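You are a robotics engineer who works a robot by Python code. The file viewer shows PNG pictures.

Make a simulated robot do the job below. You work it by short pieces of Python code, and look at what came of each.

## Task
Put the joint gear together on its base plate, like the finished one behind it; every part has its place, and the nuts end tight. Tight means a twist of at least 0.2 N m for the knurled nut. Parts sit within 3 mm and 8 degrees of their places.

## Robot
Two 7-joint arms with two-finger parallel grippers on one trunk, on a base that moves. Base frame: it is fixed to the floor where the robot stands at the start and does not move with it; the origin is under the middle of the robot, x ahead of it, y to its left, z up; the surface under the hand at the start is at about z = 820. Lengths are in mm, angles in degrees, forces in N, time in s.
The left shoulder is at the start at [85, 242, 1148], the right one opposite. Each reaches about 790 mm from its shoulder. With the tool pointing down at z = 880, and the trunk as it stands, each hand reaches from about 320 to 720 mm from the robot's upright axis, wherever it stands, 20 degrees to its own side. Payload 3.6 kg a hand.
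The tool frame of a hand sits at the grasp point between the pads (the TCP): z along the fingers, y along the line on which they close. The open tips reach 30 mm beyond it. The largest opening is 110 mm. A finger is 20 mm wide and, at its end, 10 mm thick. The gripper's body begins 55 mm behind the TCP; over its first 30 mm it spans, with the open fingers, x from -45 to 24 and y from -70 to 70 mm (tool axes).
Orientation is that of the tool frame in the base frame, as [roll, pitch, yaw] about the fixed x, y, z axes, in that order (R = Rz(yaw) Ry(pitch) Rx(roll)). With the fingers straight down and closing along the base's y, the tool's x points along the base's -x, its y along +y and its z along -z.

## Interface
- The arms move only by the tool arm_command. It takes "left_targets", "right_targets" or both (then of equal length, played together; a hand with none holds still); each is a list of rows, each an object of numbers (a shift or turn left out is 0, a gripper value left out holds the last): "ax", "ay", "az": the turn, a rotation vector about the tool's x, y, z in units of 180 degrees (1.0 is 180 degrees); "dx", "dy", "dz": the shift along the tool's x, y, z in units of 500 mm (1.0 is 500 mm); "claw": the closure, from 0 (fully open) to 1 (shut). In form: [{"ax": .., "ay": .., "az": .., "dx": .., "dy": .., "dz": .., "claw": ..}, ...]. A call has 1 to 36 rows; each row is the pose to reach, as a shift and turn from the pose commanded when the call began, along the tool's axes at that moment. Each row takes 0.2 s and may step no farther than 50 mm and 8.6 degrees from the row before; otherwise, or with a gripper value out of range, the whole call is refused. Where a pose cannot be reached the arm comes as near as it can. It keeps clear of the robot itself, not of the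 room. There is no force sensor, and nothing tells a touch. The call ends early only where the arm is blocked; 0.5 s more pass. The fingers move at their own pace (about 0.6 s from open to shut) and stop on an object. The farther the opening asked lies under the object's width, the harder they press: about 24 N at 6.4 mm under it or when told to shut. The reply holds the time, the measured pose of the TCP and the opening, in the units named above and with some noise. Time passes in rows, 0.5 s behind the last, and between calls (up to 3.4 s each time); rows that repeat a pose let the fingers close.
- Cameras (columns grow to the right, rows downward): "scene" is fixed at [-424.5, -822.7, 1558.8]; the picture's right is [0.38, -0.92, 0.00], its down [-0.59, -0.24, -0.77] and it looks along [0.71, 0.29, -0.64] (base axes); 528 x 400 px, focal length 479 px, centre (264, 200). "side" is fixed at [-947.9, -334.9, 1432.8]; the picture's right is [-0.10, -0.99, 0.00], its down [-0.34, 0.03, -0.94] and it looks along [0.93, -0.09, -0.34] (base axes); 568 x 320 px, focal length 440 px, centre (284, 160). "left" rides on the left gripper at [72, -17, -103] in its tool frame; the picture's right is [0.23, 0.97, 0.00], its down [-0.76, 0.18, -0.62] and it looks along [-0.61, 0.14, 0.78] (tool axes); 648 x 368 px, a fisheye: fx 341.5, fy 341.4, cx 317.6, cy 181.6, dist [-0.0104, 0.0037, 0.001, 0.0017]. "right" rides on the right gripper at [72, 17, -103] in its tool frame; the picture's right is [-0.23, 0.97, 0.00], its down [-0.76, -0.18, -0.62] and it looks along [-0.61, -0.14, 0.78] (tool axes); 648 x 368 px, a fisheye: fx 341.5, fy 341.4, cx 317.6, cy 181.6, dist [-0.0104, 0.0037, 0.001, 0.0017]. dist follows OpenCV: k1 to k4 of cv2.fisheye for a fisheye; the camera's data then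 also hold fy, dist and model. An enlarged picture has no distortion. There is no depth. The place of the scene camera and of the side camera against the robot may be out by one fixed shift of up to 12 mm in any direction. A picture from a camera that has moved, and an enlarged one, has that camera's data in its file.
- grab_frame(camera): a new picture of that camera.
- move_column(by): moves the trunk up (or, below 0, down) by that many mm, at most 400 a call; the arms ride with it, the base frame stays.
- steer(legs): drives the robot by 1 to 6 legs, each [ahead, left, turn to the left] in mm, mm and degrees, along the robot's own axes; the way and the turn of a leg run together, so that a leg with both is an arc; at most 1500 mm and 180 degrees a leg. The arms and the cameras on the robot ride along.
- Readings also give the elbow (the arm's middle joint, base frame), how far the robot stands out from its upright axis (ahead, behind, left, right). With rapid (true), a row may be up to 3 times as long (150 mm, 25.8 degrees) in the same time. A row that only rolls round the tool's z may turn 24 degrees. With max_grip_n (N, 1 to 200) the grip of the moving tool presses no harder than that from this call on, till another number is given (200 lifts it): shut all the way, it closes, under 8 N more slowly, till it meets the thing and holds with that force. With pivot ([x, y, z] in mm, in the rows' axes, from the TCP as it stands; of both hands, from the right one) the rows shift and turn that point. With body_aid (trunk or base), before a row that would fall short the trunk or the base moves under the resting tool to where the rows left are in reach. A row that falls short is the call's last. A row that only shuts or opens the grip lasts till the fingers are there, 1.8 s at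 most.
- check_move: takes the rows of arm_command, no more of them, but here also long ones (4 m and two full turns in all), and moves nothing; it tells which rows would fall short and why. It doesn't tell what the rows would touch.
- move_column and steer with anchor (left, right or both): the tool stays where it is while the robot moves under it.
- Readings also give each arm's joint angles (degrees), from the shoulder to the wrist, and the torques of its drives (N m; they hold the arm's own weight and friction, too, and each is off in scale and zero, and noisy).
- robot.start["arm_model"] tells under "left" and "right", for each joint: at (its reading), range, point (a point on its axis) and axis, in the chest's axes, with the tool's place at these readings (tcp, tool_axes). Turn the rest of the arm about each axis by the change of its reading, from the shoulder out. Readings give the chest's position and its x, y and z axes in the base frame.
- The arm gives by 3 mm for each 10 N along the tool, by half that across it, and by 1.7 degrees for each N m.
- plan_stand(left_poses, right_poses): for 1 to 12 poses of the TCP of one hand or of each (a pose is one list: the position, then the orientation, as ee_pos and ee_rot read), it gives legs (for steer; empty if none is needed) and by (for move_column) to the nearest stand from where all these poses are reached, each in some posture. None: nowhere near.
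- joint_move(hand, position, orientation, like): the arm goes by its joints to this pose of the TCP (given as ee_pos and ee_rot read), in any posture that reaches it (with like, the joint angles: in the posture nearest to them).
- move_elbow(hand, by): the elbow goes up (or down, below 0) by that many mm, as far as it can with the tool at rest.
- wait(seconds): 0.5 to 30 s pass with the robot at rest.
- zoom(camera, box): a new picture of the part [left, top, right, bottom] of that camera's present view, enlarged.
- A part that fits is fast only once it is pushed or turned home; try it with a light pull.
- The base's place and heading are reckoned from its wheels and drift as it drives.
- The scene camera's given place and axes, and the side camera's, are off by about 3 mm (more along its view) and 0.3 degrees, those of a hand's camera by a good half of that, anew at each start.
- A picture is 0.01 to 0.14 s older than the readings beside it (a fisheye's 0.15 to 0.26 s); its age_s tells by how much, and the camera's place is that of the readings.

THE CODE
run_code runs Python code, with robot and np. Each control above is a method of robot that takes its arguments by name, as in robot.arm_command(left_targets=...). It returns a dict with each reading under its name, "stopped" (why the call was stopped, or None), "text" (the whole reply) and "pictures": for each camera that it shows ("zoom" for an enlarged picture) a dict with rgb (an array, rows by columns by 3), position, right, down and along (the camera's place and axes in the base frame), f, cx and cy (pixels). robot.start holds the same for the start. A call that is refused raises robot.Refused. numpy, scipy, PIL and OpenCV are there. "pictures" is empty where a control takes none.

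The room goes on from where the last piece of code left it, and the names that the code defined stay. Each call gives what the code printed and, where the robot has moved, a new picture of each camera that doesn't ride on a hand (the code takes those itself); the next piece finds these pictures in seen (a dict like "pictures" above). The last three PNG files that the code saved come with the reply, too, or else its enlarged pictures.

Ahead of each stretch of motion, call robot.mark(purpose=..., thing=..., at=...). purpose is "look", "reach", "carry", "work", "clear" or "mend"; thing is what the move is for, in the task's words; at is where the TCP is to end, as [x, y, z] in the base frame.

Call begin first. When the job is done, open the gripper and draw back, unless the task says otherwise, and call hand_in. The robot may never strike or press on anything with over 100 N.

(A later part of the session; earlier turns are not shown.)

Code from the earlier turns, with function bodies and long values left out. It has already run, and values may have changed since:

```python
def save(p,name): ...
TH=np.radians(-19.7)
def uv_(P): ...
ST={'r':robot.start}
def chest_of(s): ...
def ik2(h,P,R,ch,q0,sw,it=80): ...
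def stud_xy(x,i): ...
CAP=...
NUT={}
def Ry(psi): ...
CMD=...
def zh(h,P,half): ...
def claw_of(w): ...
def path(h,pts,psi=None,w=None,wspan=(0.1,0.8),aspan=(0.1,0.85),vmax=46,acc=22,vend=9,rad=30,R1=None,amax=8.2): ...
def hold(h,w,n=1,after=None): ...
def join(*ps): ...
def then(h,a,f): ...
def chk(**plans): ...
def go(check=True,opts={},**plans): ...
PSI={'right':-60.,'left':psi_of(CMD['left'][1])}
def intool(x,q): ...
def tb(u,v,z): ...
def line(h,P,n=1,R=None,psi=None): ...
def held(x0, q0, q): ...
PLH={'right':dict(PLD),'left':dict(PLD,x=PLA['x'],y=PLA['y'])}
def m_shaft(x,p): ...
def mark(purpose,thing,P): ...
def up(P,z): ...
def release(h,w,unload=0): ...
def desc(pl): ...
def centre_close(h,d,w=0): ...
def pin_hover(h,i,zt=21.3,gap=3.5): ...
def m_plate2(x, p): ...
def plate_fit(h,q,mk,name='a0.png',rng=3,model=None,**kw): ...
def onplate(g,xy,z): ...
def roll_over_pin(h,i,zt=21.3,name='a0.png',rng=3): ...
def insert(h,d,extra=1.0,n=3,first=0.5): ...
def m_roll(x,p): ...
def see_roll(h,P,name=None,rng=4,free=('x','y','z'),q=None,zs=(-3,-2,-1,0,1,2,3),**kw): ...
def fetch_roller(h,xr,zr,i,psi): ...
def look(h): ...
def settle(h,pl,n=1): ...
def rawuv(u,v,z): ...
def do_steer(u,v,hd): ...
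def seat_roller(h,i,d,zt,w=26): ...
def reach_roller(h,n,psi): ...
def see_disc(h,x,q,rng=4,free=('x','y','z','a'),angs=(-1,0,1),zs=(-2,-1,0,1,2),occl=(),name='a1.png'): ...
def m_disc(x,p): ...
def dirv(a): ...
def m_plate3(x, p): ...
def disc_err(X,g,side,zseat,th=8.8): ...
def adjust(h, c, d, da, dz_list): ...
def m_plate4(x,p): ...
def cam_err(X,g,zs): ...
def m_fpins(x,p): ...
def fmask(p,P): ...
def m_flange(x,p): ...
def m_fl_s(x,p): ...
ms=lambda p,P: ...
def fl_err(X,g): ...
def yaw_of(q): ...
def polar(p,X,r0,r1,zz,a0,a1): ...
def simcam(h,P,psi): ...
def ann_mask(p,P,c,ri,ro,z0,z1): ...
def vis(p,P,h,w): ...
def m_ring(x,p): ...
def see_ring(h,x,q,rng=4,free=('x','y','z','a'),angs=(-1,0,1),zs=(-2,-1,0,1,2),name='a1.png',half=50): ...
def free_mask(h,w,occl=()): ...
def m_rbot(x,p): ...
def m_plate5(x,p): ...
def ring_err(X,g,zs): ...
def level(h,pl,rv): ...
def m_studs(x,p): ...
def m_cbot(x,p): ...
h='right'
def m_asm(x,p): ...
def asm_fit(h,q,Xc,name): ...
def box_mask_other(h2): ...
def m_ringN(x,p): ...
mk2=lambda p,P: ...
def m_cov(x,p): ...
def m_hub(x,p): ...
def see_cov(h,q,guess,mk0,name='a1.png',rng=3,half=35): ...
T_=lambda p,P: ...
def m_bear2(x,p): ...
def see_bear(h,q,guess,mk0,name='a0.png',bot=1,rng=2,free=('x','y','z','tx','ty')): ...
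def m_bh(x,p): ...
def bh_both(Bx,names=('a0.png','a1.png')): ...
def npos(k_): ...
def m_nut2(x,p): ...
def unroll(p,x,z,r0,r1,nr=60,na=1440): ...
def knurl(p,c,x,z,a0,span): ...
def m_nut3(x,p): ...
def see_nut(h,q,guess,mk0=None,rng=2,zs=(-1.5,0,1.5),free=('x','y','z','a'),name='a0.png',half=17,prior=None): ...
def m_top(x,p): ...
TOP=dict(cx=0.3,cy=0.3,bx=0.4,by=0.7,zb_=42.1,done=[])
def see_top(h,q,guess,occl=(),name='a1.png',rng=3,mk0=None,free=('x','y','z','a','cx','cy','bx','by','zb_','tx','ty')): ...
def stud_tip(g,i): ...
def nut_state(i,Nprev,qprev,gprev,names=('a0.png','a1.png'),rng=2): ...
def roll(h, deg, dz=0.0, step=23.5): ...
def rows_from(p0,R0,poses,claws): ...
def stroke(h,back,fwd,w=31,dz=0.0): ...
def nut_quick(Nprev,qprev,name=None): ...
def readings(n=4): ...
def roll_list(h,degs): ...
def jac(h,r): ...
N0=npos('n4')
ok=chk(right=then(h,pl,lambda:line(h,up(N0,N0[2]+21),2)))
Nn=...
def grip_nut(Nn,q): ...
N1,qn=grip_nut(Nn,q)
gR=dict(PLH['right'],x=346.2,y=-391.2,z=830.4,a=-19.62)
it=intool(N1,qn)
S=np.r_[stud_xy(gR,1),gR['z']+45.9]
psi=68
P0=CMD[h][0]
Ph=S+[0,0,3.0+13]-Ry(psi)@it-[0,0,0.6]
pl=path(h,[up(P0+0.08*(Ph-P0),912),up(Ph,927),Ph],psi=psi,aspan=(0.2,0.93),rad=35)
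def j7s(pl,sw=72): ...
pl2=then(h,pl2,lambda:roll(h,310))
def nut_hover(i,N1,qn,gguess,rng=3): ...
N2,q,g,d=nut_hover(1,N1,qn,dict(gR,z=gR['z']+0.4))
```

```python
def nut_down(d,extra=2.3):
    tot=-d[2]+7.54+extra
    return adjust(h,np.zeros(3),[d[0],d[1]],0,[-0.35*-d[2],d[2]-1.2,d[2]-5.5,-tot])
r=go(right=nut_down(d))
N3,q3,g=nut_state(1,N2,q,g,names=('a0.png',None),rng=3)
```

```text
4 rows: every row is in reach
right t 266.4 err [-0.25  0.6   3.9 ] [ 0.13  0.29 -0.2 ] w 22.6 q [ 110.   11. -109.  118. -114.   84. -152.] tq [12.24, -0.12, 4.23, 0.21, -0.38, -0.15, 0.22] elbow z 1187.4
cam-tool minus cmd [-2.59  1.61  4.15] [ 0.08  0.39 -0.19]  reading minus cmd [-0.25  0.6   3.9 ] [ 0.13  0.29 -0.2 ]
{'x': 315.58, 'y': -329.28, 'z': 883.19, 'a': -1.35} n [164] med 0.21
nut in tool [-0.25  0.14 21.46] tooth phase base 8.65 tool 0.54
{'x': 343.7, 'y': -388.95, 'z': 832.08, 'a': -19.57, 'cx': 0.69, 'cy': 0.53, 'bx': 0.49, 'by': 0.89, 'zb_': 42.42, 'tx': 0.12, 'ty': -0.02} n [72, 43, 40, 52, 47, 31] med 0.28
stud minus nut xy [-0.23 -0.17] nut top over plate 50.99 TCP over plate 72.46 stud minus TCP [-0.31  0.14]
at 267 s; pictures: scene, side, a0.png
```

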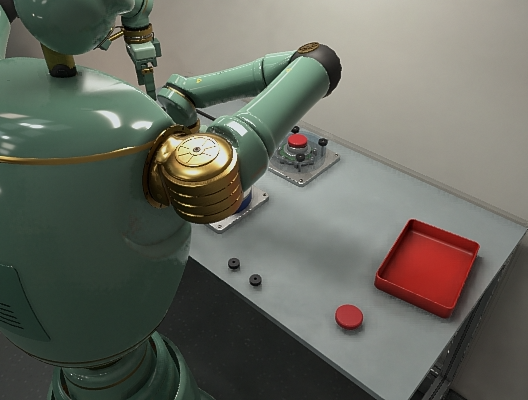

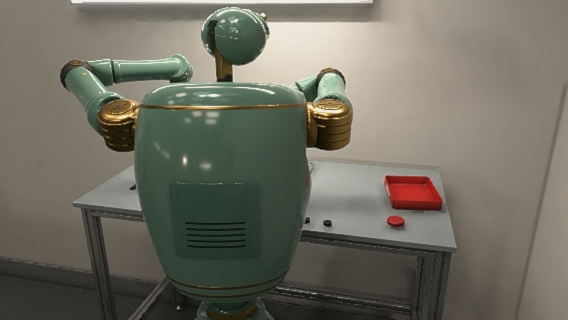

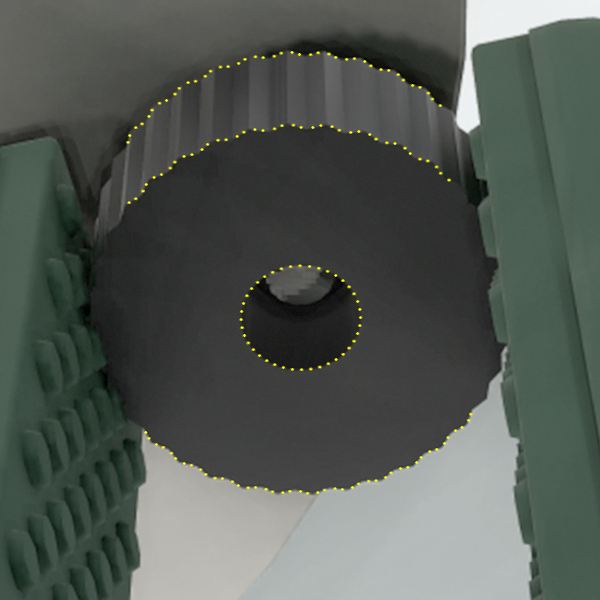

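```python
mark('work','knurled nut',CMD[h][0])
r=go(right=roll(h,312))
N4,q4,g=nut_state(1,dict(N3,z=N3['z']),q3,g,names=('a0.png',None),rng=3)
h0=N4['z']-(stud_tip(g,1)[2]-45.9)
if h0<50.6:
    for k_ in range(3): r=go(check=(k_==0),right=stroke(h,312,312))
    N5,q5,g=nut_state(1,dict(N4,z=N4['z']-0.8),q4,g,names=('a1.png',None),rng=3)
```

```text
14 rows: every row is in reach
right t 270.2 err [ 0.65 -0.5   1.1 ] [-0.01  0.1   0.1 ] w 22.5 q [  83.   14.  -84.  119. -147.  123.  138.] tq [11.99, -2.57, 4.85, 1.37, -0.37, -0.16, 0.23] elbow z 1053.2
cam-tool minus cmd [-2.64 -0.44  2.45] [0.13 0.15 0.18]  reading minus cmd [ 0.65 -0.6   1.1 ] [0.09 0.11 0.1 ]
{'x': 315.41, 'y': -331.48, 'z': 881.55, 'a': -1.76} n [159] med 0.22
nut in tool [-0.12  0.14 21.39] tooth phase base 8.24 tool 1.76
{'x': 343.67, 'y': -390.95, 'z': 831.16, 'a': -19.59, 'cx': 0.45, 'cy': 0.56, 'bx': 0.6, 'by': 0.65, 'zb_': 42.35, 'tx': 0.03, 'ty': -0.04} n [91, 28, 22, 3] med 0.23
stud minus nut xy [-0.1   0.12] nut top over plate 50.38 TCP over plate 71.78 stud minus TCP [-0.3   0.28]
30 rows: every row is in reach
right t 277.8 err [-0.35 -1.1   0.8 ] [ 0.08  0.21 -0.4 ] w 22.9 q [  84.   14.  -86.  119. -146.  121.  140.] tq [14.44, -1.95, 6.58, 1.16, -0.74, -0.07, 0.22] elbow z 1058.3
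right t 285.1 err [-0.05  1.3   0.4 ] [ 0.18  0.22 -0.1 ] w 22.1 q [  84.   14.  -86.  119. -145.  120.  140.] tq [14.34, -0.65, 6.41, 1.01, -0.56, 0.33, 0.23] elbow z 1059.6
right t 292.4 err [-0.25 -0.3   0.9 ] [-0.11  0.09 -0.4 ] w 22.1 q [  85.   14.  -86.  119. -144.  120.  141.] tq [14.64, -1.78, 6.91, 1.16, -0.8, -0.1, 0.24] elbow z 1061.4
cam-tool minus cmd [-2.14 -1.79  0.25] [-0.02  0.12 -0.4 ]  reading minus cmd [-0.25 -0.3   0.9 ] [-0.11  0.09 -0.5 ]
{'x': 315.86, 'y': -332.31, 'z': 878.51, 'a': -3.6} n [155] med 0.21
nut in tool [-0.71  0.13 22.24] tooth phase base 6.4 tool 0.5
{'x': 344.11, 'y': -391.8, 'z': 830.83, 'a': -19.59, 'cx': 0.47, 'cy': 0.54, 'bx': 0.62, 'by': 0.64, 'zb_': 42.34, 'tx': -0.01, 'ty': -0.07} n [99, 28, 24, 11] med 0.25
stud minus nut xy [-0.13  0.14] nut top over plate 47.73 TCP over plate 69.97 stud minus TCP [-0.38  0.82]
at 293 s; pictures: scene, side, a0.png, a1.png
```

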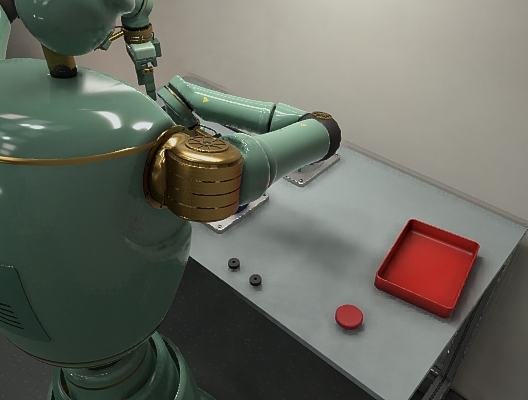

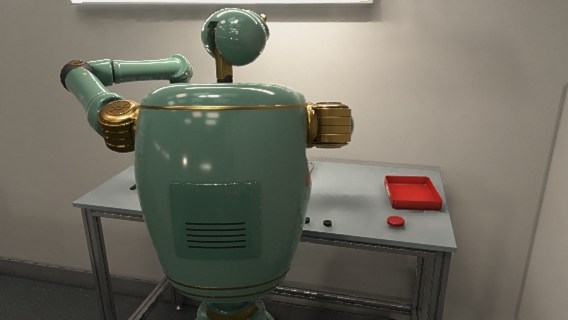

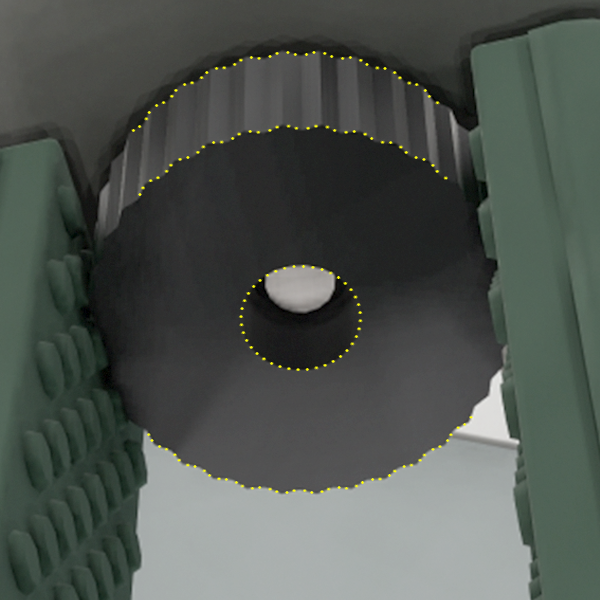

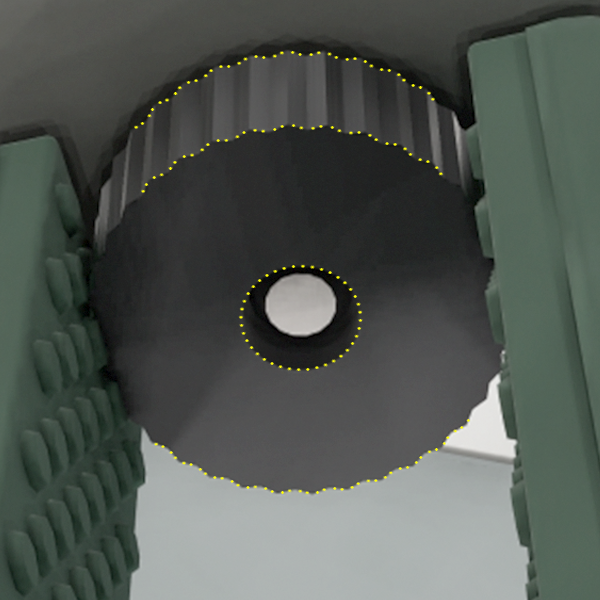

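```python
def last_stroke(fwd):
    a=stroke(h,fwd+7,fwd-28)
    return then(h,a,lambda:roll_list(h,[14,23,28]))
r=go(right=last_stroke(262))
N6,q6=nut_quick(N5,q5,'a0.png')
r=go(check=False,right=roll_list(h,[4,7]))
N7,q7,g=nut_state(1,N6,q6,g,names=('a1.png',None),rng=3)
print('nut followed by',round((N6['a']-N7['a']+1.5)%10-1.5,2))
```

```text
27 rows: every row is in reach
right t 299.6 err [ 0.45 -0.5   0.5 ] [0.03 0.32 0.3 ] w 23.3 q [  86.   14.  -88.  118. -142.  117.  135.] tq [13.39, -2.53, 6.28, 1.07, -0.59, -0.32, 0.34] elbow z 1073.1
cam-tool minus cmd [-1.79 -2.35  0.64] [ 0.02  0.36 -0.13]  reading minus cmd [ 0.55 -0.4   0.5 ] [0.   0.41 0.1 ]
{'x': 315.95, 'y': -332.62, 'z': 877.72, 'a': 1.75} n [163] med 0.15
nut in tool [-0.98  0.14 23.42] tooth phase base 1.75 tool 8.58
   tq7 0.25 psi -237
right t 300.9 err [ 0.45 -0.1   0.4 ] [-0.14  0.39 -0.  ] w 22.9 q [  85.   14.  -87.  118. -143.  119.  141.] tq [13.4, -2.44, 6.09, 1.16, -0.58, -0.26, 0.32] elbow z 1067.4
cam-tool minus cmd [-3.01 -0.88  1.31] [-0.1   0.49 -0.01]  reading minus cmd [ 0.45 -0.1   0.4 ] [-0.14  0.39 -0.  ]
{'x': 314.83, 'y': -331.52, 'z': 878.41, 'a': 1.83} n [163] med 0.2
nut in tool [-0.61  0.15 23.4 ] tooth phase base 1.83 tool 5.54
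{'x': 343.05, 'y': -391.0, 'z': 831.24, 'a': -19.57, 'cx': 0.44, 'cy': 0.53, 'bx': 0.63, 'by': 0.61, 'zb_': 42.34, 'tx': -0.0, 'ty': -0.02} n [102, 27, 24, 11] med 0.25
stud minus nut xy [-0.14  0.13] nut top over plate 47.18 TCP over plate 70.58 stud minus TCP [-0.56  0.68]
nut followed by -0.08
at 301 s; pictures: scene, side, a0.png, a1.png
```

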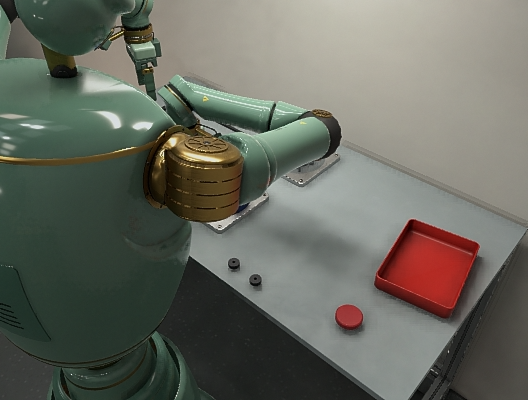

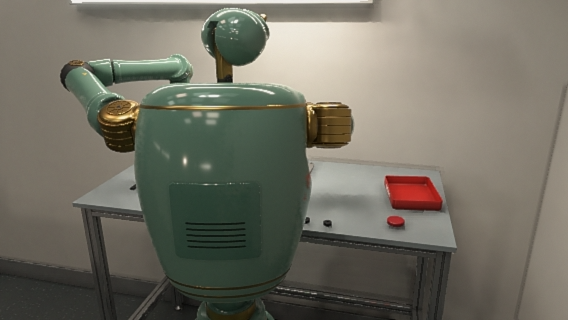

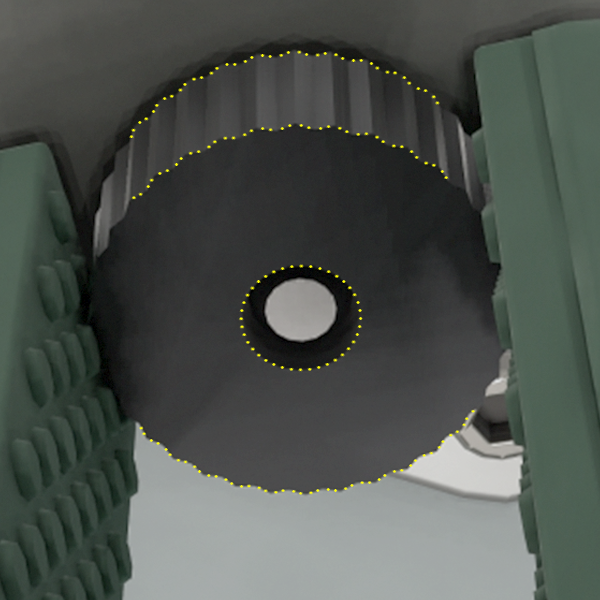

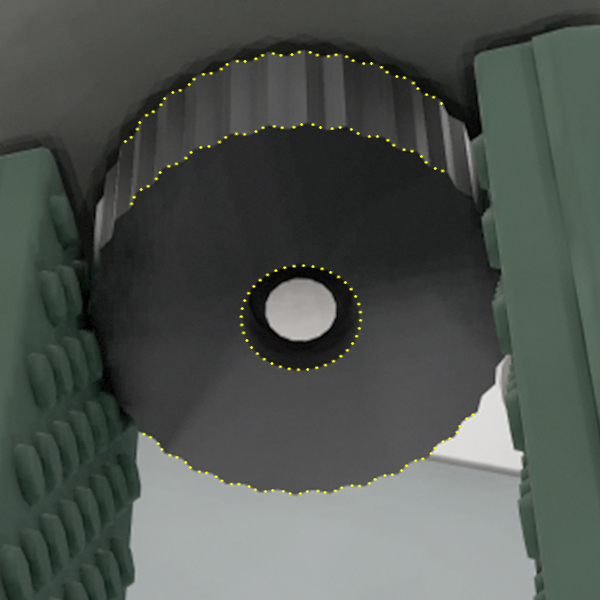

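```python
TOP['done']=[3,1]
rs=ST['r']; cp,cR=chest_of(rs); hd=np.degrees(np.arctan2(-cR[0,1],cR[1,1])); print(rs['robot x, y, heading'],hd,rs['stands out'])
off=np.array([4.3,-0.3,-0.3])
for back in (110,130,150):
    ch=(cp-back*dirv(hd),cR); print('back',back)
    for k_,P,ps in [('n1',npos('n1')+[0,0,21],-125),('n2',npos('n2')+[0,0,21],-125),('cap',np.array([CAP['x'],CAP['y'],860])+off,-100),('s0',np.r_[stud_xy(gR,0),903],-10),('s2',np.r_[stud_xy(gR,2),903],-10),('hub',np.r_[347,-391,908],-45)]:
        o=[]
        for sw in (60,80,100):
            qq_,e,el=ik2('right',P,Ry(ps),ch,[107,23,-108,120,-118,88,-50-ps-45],sw); o.append(f"{np.round(qq_).astype(int).tolist()} e{e:.0f} ez{el[2]:.0f}")
        print(' ',k_,*o)
```

```text
[-23.8, -292.6, -5.8] -5.883343708036847 [520.0, 320.0, 508.0, 348.0]
back 110
  n1 [120, 42, -138, 139, -126, 67, 37] e0 ez1208 [98, 52, -113, 139, -137, 89, 22] e0 ez1128 [68, 55, -80, 139, -152, 113, 4] e0 ez1042
  n2 [126, 56, -147, 143, -130, 68, 26] e10 ez1207 [96, 68, -113, 143, -140, 90, 10] e0 ez1126 [47, 67, -59, 143, -155, 114, -9] e0 ez1040
  cap [25, 105, -46, 127, -115, 66, -53] e0 ez1213 [104, 101, -114, 127, -129, 88, -65] e0 ez1134 [-31, 67, 33, 127, -147, 112, -81] e0 ez1050
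  s0 [112, 6, -120, 75, -92, 79, -117] e0 ez1198 [101, 10, -102, 75, -115, 94, -120] e0 ez1146 [89, 11, -83, 75, -138, 112, -129] e0 ez1091
  s2 [120, 23, -123, 113, -101, 71, -94] e0 ez1233 [104, 29, -104, 113, -120, 92, -101] e0 ez1158 [85, 30, -83, 113, -141, 116, -114] e0 ez1078
  hub [117, 15, -121, 95, -96, 74, -70] e0 ez1221 [103, 20, -103, 95, -117, 94, -75] e0 ez1156 [88, 21, -83, 95, -139, 115, -86] e0 ez1086
back 130
  n1 [120, 41, -137, 135, -123, 66, 33] e0 ez1209 [98, 52, -112, 135, -134, 89, 19] e0 ez1129 [69, 54, -79, 135, -151, 113, 1] e0 ez1043
  n2 [126, 55, -146, 139, -126, 67, 23] e0 ez1208 [97, 67, -112, 139, -137, 89, 8] e0 ez1127 [51, 66, -61, 139, -153, 113, -10] e0 ez1041
  cap [170, 83, -147, 144, -111, 69, -55] e452 ez1190 [106, 98, -115, 124, -128, 88, -64] e0 ez1134 [-23, 69, 26, 124, -146, 112, -80] e0 ez1051
  s0 [111, 4, -120, 68, -91, 81, -122] e0 ez1190 [101, 8, -102, 68, -114, 95, -125] e0 ez1144 [90, 8, -83, 68, -138, 111, -133] e0 ez1094
  s2 [119, 22, -123, 108, -99, 71, -98] e0 ez1229 [104, 28, -104, 108, -119, 92, -104] e0 ez1157 [86, 29, -83, 108, -140, 115, -117] e0 ez1079
  hub [116, 14, -121, 90, -94, 76, -74] e0 ez1216 [103, 19, -102, 90, -116, 94, -79] e0 ez1154 [88, 20, -83, 90, -139, 114, -89] e0 ez1088
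back 150
  n1 [119, 41, -136, 131, -119, 66, 29] e0 ez1209 [98, 51, -111, 131, -132, 88, 16] e0 ez1129 [70, 52, -79, 131, -149, 112, -1] e0 ez1045
  n2 [125, 54, -144, 135, -123, 66, 20] e0 ez1209 [97, 65, -111, 135, -134, 89, 6] e0 ez1129 [55, 64, -63, 135, -151, 113, -12] e0 ez1043
  cap [170, 79, -147, 142, -109, 65, -54] e458 ez1208 [112, 94, -121, 120, -126, 88, -64] e0 ez1134 [-14, 71, 17, 120, -145, 112, -79] e0 ez1052
  s0 [109, 2, -120, 60, -90, 83, -128] e0 ez1181 [100, 5, -101, 60, -113, 96, -130] e0 ez1141 [91, 5, -83, 60, -137, 110, -137] e0 ez1097
  s2 [119, 21, -123, 103, -98, 72, -102] e0 ez1225 [103, 27, -104, 103, -118, 93, -108] e0 ez1155 [86, 28, -82, 103, -140, 115, -120] e0 ez1081
  hub [115, 13, -121, 84, -93, 77, -79] e0 ez1211 [102, 17, -102, 84, -115, 94, -83] e0 ez1152 [89, 18, -83, 84, -139, 113, -93] e0 ez1090
at 301 s; pictures: none, as the robot has not moved
```

```python
back=140
mark('clear','knurled nut',CMD[h][0])
r=go(check=False,right=hold(h,40,1))
N0=npos('n1'); Pp=up(N0+back*dirv(hd),893); P0=CMD[h][0]
pl=path(h,[up(P0+0.02*(Pp-P0),924),up(P0+0.72*(Pp-P0),922),Pp],psi=-140,aspan=(0.0,1.0),rad=30)
desc(pl)
ok=chk(right=pl)
if ok:
    mark('reach','knurled nut',up(N0,N0[2]+21))
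    r=go(check=False,right=pl)
    q=look(h); save(q,'a0.png')
```

```text
right t 301.9 err [ 1.15 -0.3   0.8 ] [ 0.1   0.01 -0.1 ] w 39.7 q [  85.   14.  -87.  119. -144.  118.  141.] tq [13.25, -1.76, 5.66, 2.2, -0.17, -0.06, 0.21] elbow z 1067.4
[[413, -210, 918], [418, -227, 923], [422, -242, 923], [427, -256, 923], [431, -270, 923], [434, -283, 923], [438, -295, 923], [442, -308, 922], [446, -321, 922], [450, -334, 919], [454, -348, 915], [458, -362, 909], [463, -379, 900], [466, -391, 893]]
14 rows: every row is in reach
right t 305.2 err [-0.26 -1.55  0.8 ] [-0.1   0.28  0.2 ] w 39.7 q [ 101.   53. -106.  136. -129.   95.   28.] tq [12.0, -1.5, 4.76, 1.59, -0.19, -0.02, 0.2] elbow z 1142.9
cam-tool minus cmd [-0.05 -2.41  1.58] [-0.24  0.11 -0.  ]  reading minus cmd [-0.16 -1.45  1.  ] [-0.2   0.25 -0.1 ]
at 306 s; pictures: scene, side, a0.png
```

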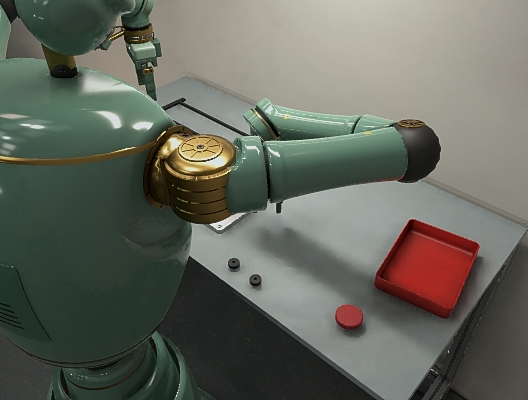

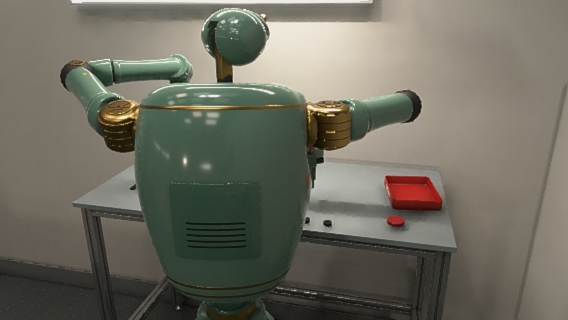

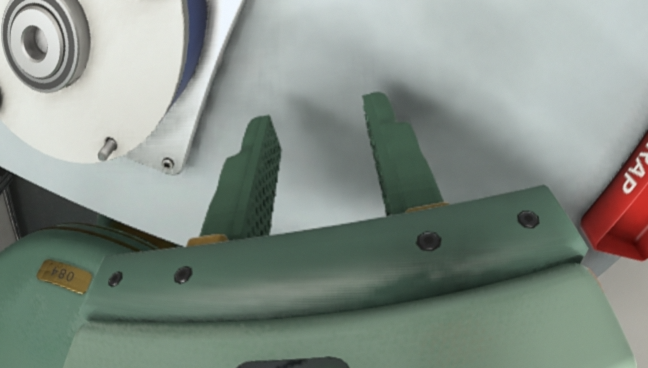

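```python
b=np.r_[ST['r']['robot x, y, heading'][:2],0]-back*dirv(hd); ub=uv_(b); print(ub)
r=do_steer(ub[0],ub[1],hd-np.degrees(TH))
print(r['robot x, y, heading'],r['chest position'],r['right_ee_pos'],r['left_ee_pos'])
q=look(h); save(q,'a1.png'); ql=look('left'); save(ql,'a2.png')
```

```text
[ -59.63 -316.9 ]
[-140.0, -7.241441065385804e-14, 0.0]
right [ 330.63 -423.17] -139.9823151393728 err [-1.43 -2.25  0.5 ] [-0.16  0.15 -0.12]
left [344.24 -17.41] -22.98231513937278 err [-2.42 -1.16 -1.5 ] [ 0.21 -0.06 -0.32]
None [ -59.35 -316.  ] 13.83434115259037
[-162.4, -277.5, -5.7] [-99.5, -286.3, 1151.7] [167.2, -512.1, 893.5] [315.8, -133.6, 1033.5]
cam-tool minus cmd [-0.69 -3.45  1.23] [-0.16  0.15  0.04]  reading minus cmd [ 0.07 -1.55  1.4 ] [-0.2   0.25 -0.12]
cam-tool minus cmd [ 0.58 -0.46 -1.09] [ 0.16 -0.1  -0.28]  reading minus cmd [-0.22 -0.16 -1.4 ] [ 0.14  0.01 -0.32]
at 308 s; pictures: scene, side, a1.png, a2.png
```

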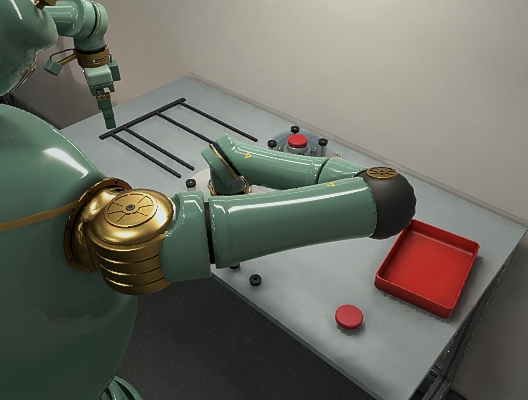

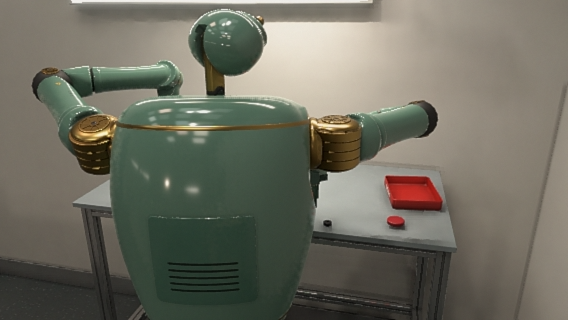

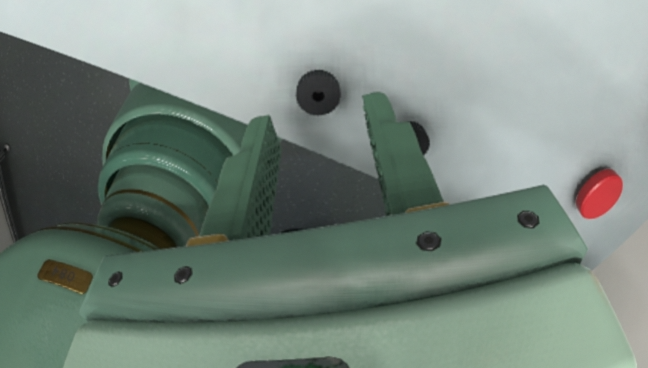

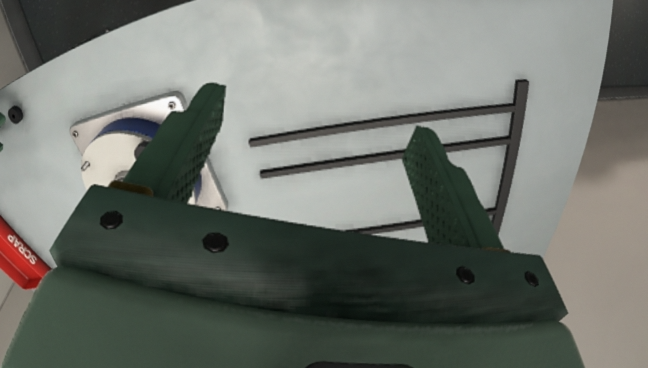

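```python
Nn=see_nut(h,q,dict(x=N0[0],y=N0[1],z=N0[2]+1),rng=6)
print('offset to scene frame',Nn['x']-NUT['n1']['x'],Nn['y']-NUT['n1']['y'],Nn['z']-NUT['n1']['z'], 'in cmd frame',np.array([Nn['x'],Nn['y'],Nn['z']])-(q['tp']-CMD[h][0])-[NUT['n1'][k_] for k_ in 'xyz'])
it=intool(Nn,q); P=CMD[h][0]+q['tR']@it+[0,0,21.0]; print(P)
a=path(h,[up(P,P[2]+14),P],psi=PSI[h]+24,w=33,wspan=(0.4,1),aspan=(0,0.85),rad=8,vend=6); desc(a)
chk(right=a)
```

```text
{'x': 166.46, 'y': -512.96, 'z': 832.0, 'a': -4.19} n [196] med 0.13
nut in tool [-1.05 -0.95 62.23] tooth phase base 5.81 tool 5.46
offset to scene frame 2.7655789055657465 -2.556754533978676 -0.08041039367094527 in cmd frame [ 3.45  0.9  -1.31]
[ 167.15 -509.51  851.77]
[[330, -423, 882], [329, -423, 872], [329, -423, 862], [329, -423, 852]]
4 rows: every row is in reach
at 308 s; pictures: scene, side, a0.png
```

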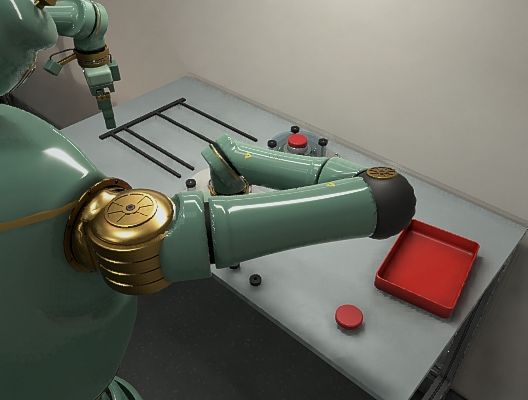

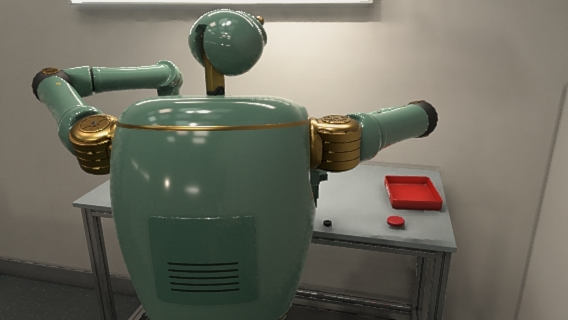

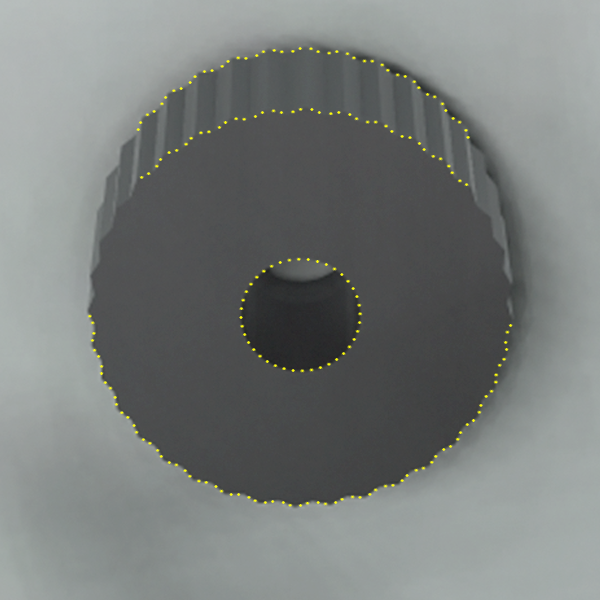

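```python
r=go(check=False,right=a)
qa=look(h); Na=see_nut(h,qa,Nn,rng=3,name=None); it=intool(Na,qa)
r=go(check=False,right=centre_close(h,[it[0] if abs(it[0])>0.5 else 0,it[1] if abs(it[1])>0.7 else 0,(it[2]-21) if abs(it[2]-21)>1.2 else 0]))
qn=look(h); N1=see_nut(h,qn,Na,name='a1.png')
gR=dict(PLH['right'],x=346.0,y=-391.3,z=830.2,a=-19.62)
it=intool(N1,qn); S=np.r_[stud_xy(gR,0),gR['z']+45.9]; psi=-8
P0=CMD[h][0]; Ph=S+[0,0,4.0+13]-Ry(psi)@it; print(Ph)
pl=path(h,[up(P0+0.15*(Ph-P0),920),up(Ph,928),Ph],psi=psi,aspan=(0.03,0.96),rad=35)
desc(pl); j7s(pl,78)
pl2=then(h,pl,lambda:line(h,Ph-[0,0,13],1)); pl2=then(h,pl2,lambda:roll(h,285)); chk(right=pl2)
```

```text
right t 309.8 err [-0.85 -1.89  2.13] [-0.42  0.43 -0.02] w 32.9 q [  99.   51. -112.  134. -133.   89.    9.] tq [12.12, -0.61, 4.75, 2.33, -0.06, 0.01, 0.12] elbow z 1129.1
cam-tool minus cmd [-0.46 -3.96  1.16] [-0.46  0.37  0.05]  reading minus cmd [-1.15 -2.39  2.63] [-0.42  0.43 -0.02]
{'x': 167.77, 'y': -513.18, 'z': 831.6, 'a': -4.24} n [196] med 0.1
nut in tool [ 1.19  0.52 21.31] tooth phase base 5.76 tool 1.39
right t 310.9 err [-0.9  -2.32  1.53] [-0.28  0.14 -0.02] w 22.4 q [  99.   51. -112.  134. -133.   89.    9.] tq [11.3, -1.64, 4.65, 1.96, -0.06, -0.06, 0.2] elbow z 1128.1
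cam-tool minus cmd [-2.18 -3.72  0.37] [-0.35  0.09  0.09]  reading minus cmd [-1.   -2.32  1.53] [-0.28  0.14 -0.02]
{'x': 166.17, 'y': -512.33, 'z': 831.41, 'a': -3.92} n [159] med 0.1
nut in tool [ 0.41  0.13 20.73] tooth phase base 6.08 tool 1.68
[ 405.94 -363.32  913.83]
[[337, -413, 871], [346, -402, 895], [357, -388, 911], [369, -373, 919], [382, -358, 921], [394, -343, 922], [405, -328, 923], [417, -314, 923], [429, -299, 924], [441, -284, 925], [454, -268, 925], [468, -251, 926], [483, -232, 927], [500, -211, 925], [505, -205, 914]]
[6, -4, -13, -23, -33, -42, -52, -62, -72, -82, -93, -104, -116, -128, -130]
29 rows: every row is in reach
at 311 s; pictures: scene, side, a1.png
```

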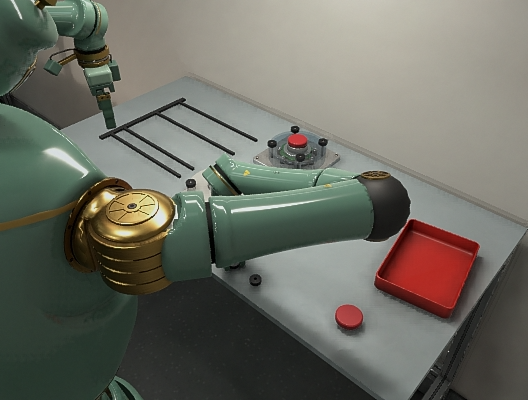

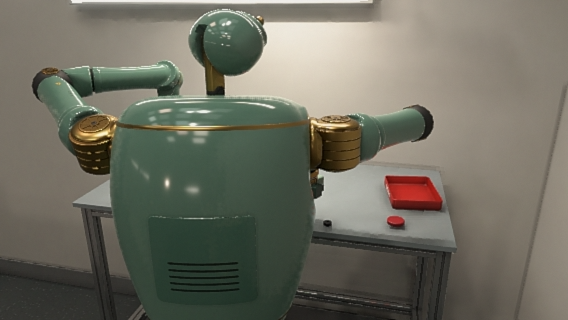

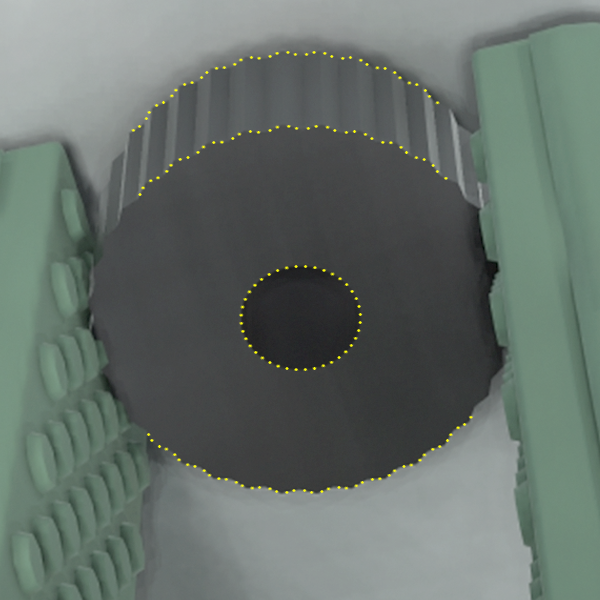

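```python
mark('carry','knurled nut',Ph-[0,0,13])
r=go(check=False,right=pl)
N2,q,g,d=nut_hover(0,N1,qn,dict(gR,z=gR['z']+0.4),rng=5)
```

```text
right t 314.9 err [ 0.56 -1.98  0.07] [-0.08  0.27 -0.3 ] w 22.4 q [ 107.    6. -111.   65. -101.   89. -128.] tq [19.31, -0.25, 5.34, -1.19, -0.19, -0.16, 0.18] elbow z 1175.7
cam-tool minus cmd [-0.91 -1.2   0.16] [-0.13  0.12  0.33]  reading minus cmd [ 0.06 -2.18  0.57] [-0.17  0.32  0.1 ]
{'x': 404.72, 'y': -364.32, 'z': 893.07, 'a': 4.42} n [158] med 0.3
nut in tool [ 0.34  0.1  20.92] tooth phase base 4.42 tool 1.79
{'x': 347.08, 'y': -392.58, 'z': 830.71, 'a': -19.06, 'cx': 0.39, 'cy': 0.23, 'bx': 0.67, 'by': 0.83, 'zb_': 42.51, 'tx': -0.09, 'ty': -0.07} n [98, 40, 52, 48, 29, 6] med 0.25
stud tip minus nut bottom [ 1.71  0.68 -3.53]
at 315 s; pictures: scene, side, a2.png, a1.png
```

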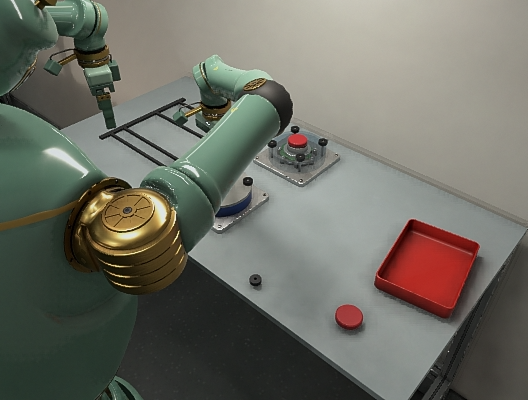

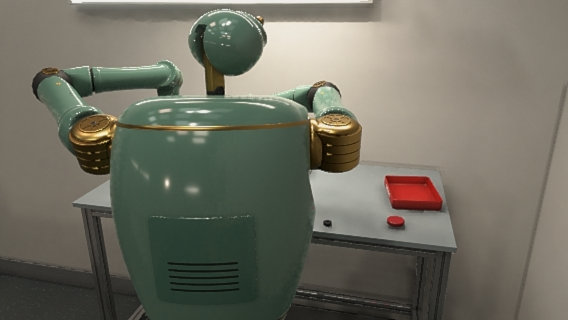

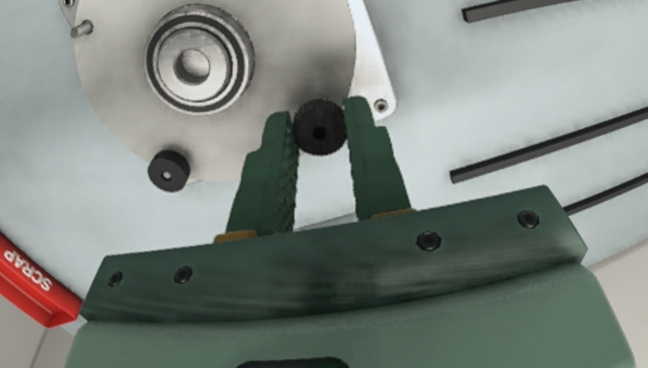

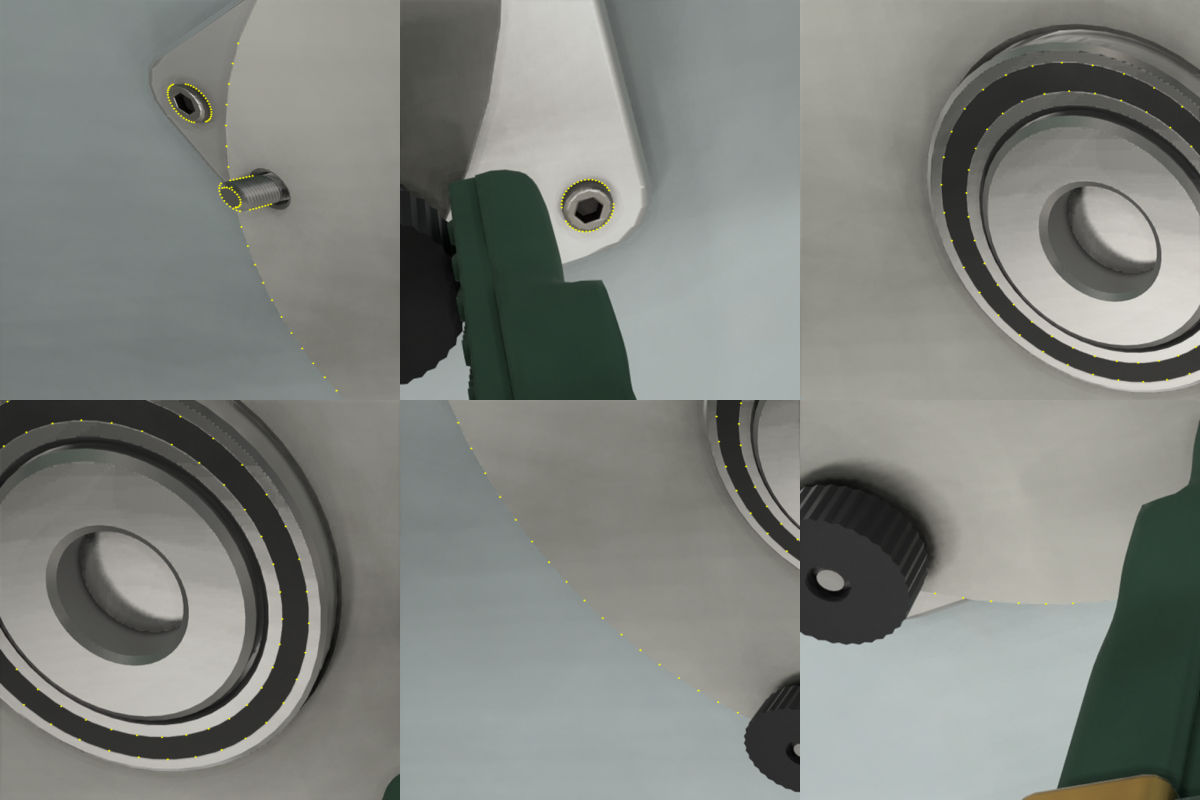

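```python
r=go(right=nut_down(d))
N3,q3,g=nut_state(0,N2,q,g,names=('a0.png',None),rng=3)
chk(right=roll(h,288))
```

```text
4 rows: every row is in reach
right t 316.4 err [-0.45 -2.37  3.34] [ 0.09 -0.05  0.2 ] w 22.4 q [ 106.    5. -111.   64. -101.   88. -128.] tq [15.78, -1.17, 3.4, -0.57, 0.09, 0.39, 0.14] elbow z 1165.4
cam-tool minus cmd [-1.01 -0.92  1.46] [0.07 0.02 0.24]  reading minus cmd [-0.35 -2.37  3.34] [ 0.09 -0.05  0.2 ]
{'x': 406.31, 'y': -363.23, 'z': 881.11, 'a': 4.36} n [159] med 0.16
nut in tool [ 0.42  0.12 20.81] tooth phase base 4.36 tool 1.82
{'x': 346.85, 'y': -390.78, 'z': 830.15, 'a': -19.33, 'cx': 0.51, 'cy': -0.24, 'bx': 0.69, 'by': 0.25, 'zb_': 42.29, 'tx': 0.16, 'ty': 0.02} n [98, 36, 47, 37, 20, 7, 47] med 0.26
stud minus nut xy [0.04 0.91] nut top over plate 50.9 TCP over plate 71.71 stud minus TCP [-0.29  1.23]
13 rows: every row is in reach
at 317 s; pictures: scene, side, a0.png
```

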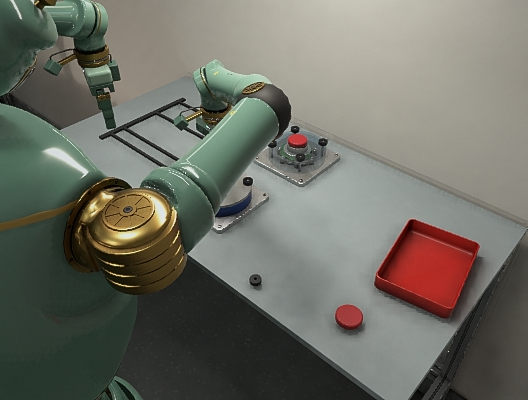

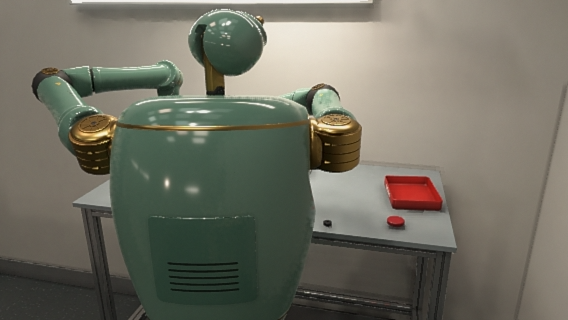

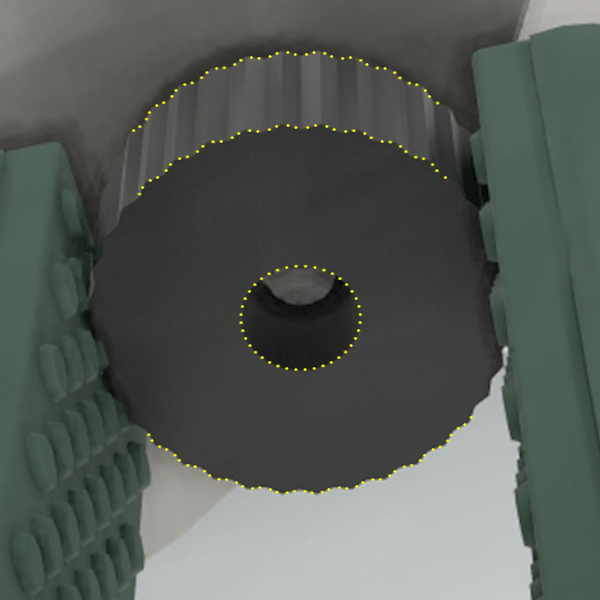

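```python
mark('work','knurled nut',CMD[h][0])
r=go(check=False,right=roll(h,288))
N4,q4,g=nut_state(0,dict(N3,z=N3['z']),q3,g,names=('a0.png',None),rng=3)
h0=N4['z']-(stud_tip(g,0)[2]-45.9)
if h0<50.65:
    for k_ in range(3): r=go(check=(k_==0),right=stroke(h,314,314))
    N5,q5,g=nut_state(0,dict(N4,z=N4['z']-0.8),q4,g,names=('a1.png',None),rng=3)
```

```text
right t 319.9 err [ 0.05 -1.17  1.34] [-0.07  0.21  0.3 ] w 22.4 q [  96.    7.  -93.   64. -124.  102.  155.] tq [16.58, -0.09, 4.19, 0.26, -0.29, 0.12, 0.21] elbow z 1118.5
cam-tool minus cmd [-2.12  0.25  0.58] [0.07 0.1  0.3 ]  reading minus cmd [ 0.05 -1.17  1.34] [-0.07  0.21  0.3 ]
{'x': 405.1, 'y': -362.54, 'z': 880.36, 'a': -2.56} n [157] med 0.17
nut in tool [ 0.41  0.14 20.68] tooth phase base 7.44 tool 2.84
{'x': 345.73, 'y': -390.51, 'z': 829.68, 'a': -19.33, 'cx': 0.35, 'cy': 0.52, 'bx': 0.65, 'by': 0.51, 'zb_': 42.37, 'tx': -0.03, 'ty': -0.04} n [24, 14, 4, 16] med 0.25
stud minus nut xy [0.08 0.64] nut top over plate 50.66 TCP over plate 71.34 stud minus TCP [-0.34  0.49]
at 320 s; pictures: scene, side, a0.png
```

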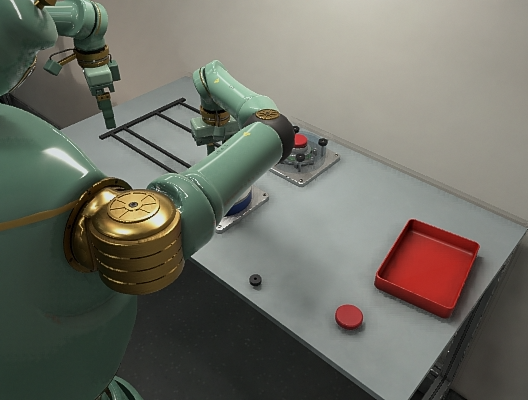

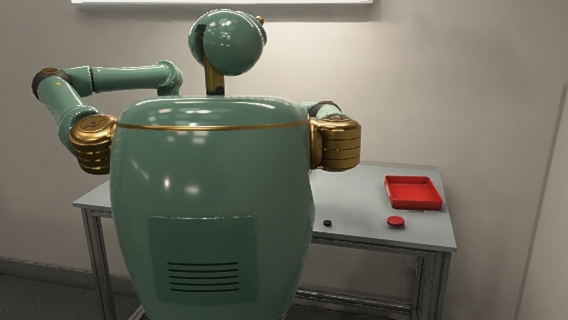

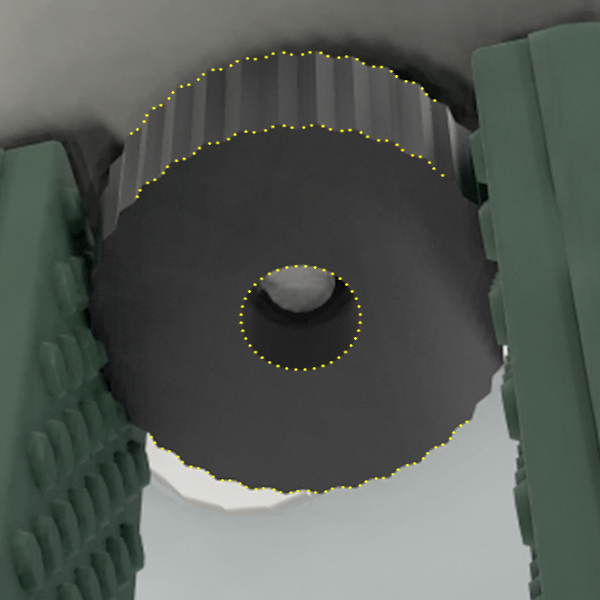

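```python
for k_ in range(3): r=go(check=(k_==0),right=stroke(h,314,314))
N5,q5=nut_quick(dict(N4,z=N4['z']-1.0),q4,'a1.png')
```

```text
30 rows: every row is in reach
right t 327.7 err [-0.75 -1.07 -0.36] [-0.14  0.14 -0.3 ] w 22.4 q [  95.    7.  -93.   64. -124.  102.  156.] tq [19.25, 0.39, 4.97, -0.2, -0.75, 0.21, 0.21] elbow z 1119.1
right t 334.8 err [-0.45 -0.87 -0.46] [-0.14  0.29 -0.4 ] w 22.5 q [  96.    7.  -93.   64. -125.  103.  156.] tq [21.19, 0.48, 5.6, 0.06, -0.76, 0.19, 0.22] elbow z 1117.5
right t 342.1 err [-0.65 -1.17 -0.36] [ 0.    0.14 -0.3 ] w 22.4 q [  96.    7.  -93.   64. -124.  102.  156.] tq [19.33, 0.64, 5.19, -0.41, -0.71, 0.28, 0.23] elbow z 1119.1
cam-tool minus cmd [-2.21 -0.73 -1.71] [ 0.1   0.11 -0.19]  reading minus cmd [-0.65 -1.17 -0.36] [ 0.    0.14 -0.3 ]
{'x': 405.34, 'y': -363.2, 'z': 877.48, 'a': -3.35} n [156] med 0.16
nut in tool [-0.05  0.14 21.26] tooth phase base 6.65 tool 2.54
   tq7 0.16 psi -296
at 343 s; pictures: scene, side, a1.png
```

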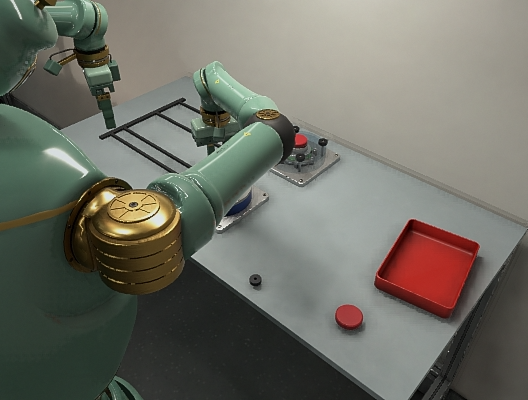

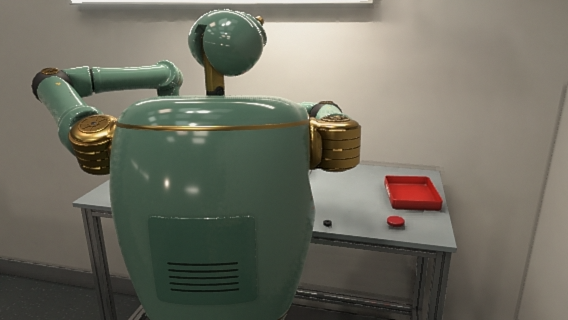

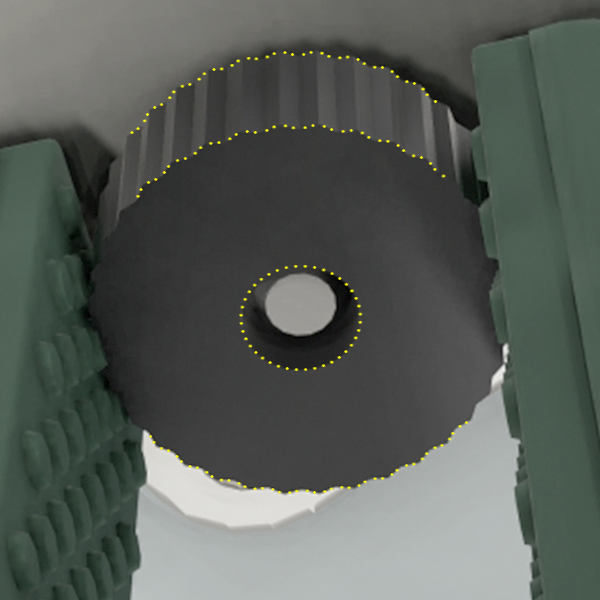

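```python
def last_stroke(back,fwd):
    a=stroke(h,back,fwd-28)
    return then(h,a,lambda:roll_list(h,[14,23,28]))
r=go(right=last_stroke(314,282))
N6,q6=nut_quick(dict(N5,z=N5['z']-0.8),q5,'a0.png')
r=go(check=False,right=roll_list(h,[4,7]))
N7,q7,g=nut_state(0,N6,q6,dict(g,z=830.2),names=('a1.png',None),rng=3)
print('nut followed by',round((N6['a']-N7['a']+1.5)%10-1.5,2))
```

```text
30 rows: every row is in reach
right t 349.6 err [-1.15 -2.17 -1.16] [-0.22  0.36 -0.1 ] w 22.4 q [  98.    7.  -98.   64. -118.   98.  125.] tq [19.74, -1.0, 6.05, -0.34, -0.48, -0.4, 0.32] elbow z 1130.8
cam-tool minus cmd [-4.32 -1.43  0.82] [-0.04  0.5  -0.11]  reading minus cmd [-1.15 -2.17 -1.16] [-0.1   0.44 -0.3 ]
{'x': 403.38, 'y': -362.43, 'z': 878.68, 'a': 1.07} n [159] med 0.18
nut in tool [-1.65  0.15 22.59] tooth phase base 1.07 tool 4.88
   tq7 0.08 psi -264
right t 350.8 err [-1.35 -1.87 -0.96] [-0.21  0.29 -0.  ] w 22.6 q [  98.    7.  -98.   64. -119.   99.  132.] tq [20.0, -1.25, 6.14, -0.58, -0.53, -0.47, 0.32] elbow z 1131.2
cam-tool minus cmd [-3.72 -1.97  0.68] [-0.16  0.27  0.  ]  reading minus cmd [-1.35 -1.87 -0.96] [-0.17  0.39 -0.1 ]
{'x': 404.2, 'y': -363.27, 'z': 878.38, 'a': 1.06} n [158] med 0.17
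nut in tool [-1.44  0.14 22.75] tooth phase base 1.06 tool 1.75
{'x': 344.77, 'y': -391.23, 'z': 830.98, 'a': -19.33, 'cx': 0.33, 'cy': 0.56, 'bx': 0.67, 'by': 0.39, 'zb_': 42.55, 'tx': 0.03, 'ty': -0.03} n [29, 25, 13, 12] med 0.22
stud minus nut xy [0.04 0.61] nut top over plate 47.36 TCP over plate 70.11 stud minus TCP [0.31 1.95]
nut followed by 0.01
at 351 s; pictures: scene, side, a0.png, a1.png
```

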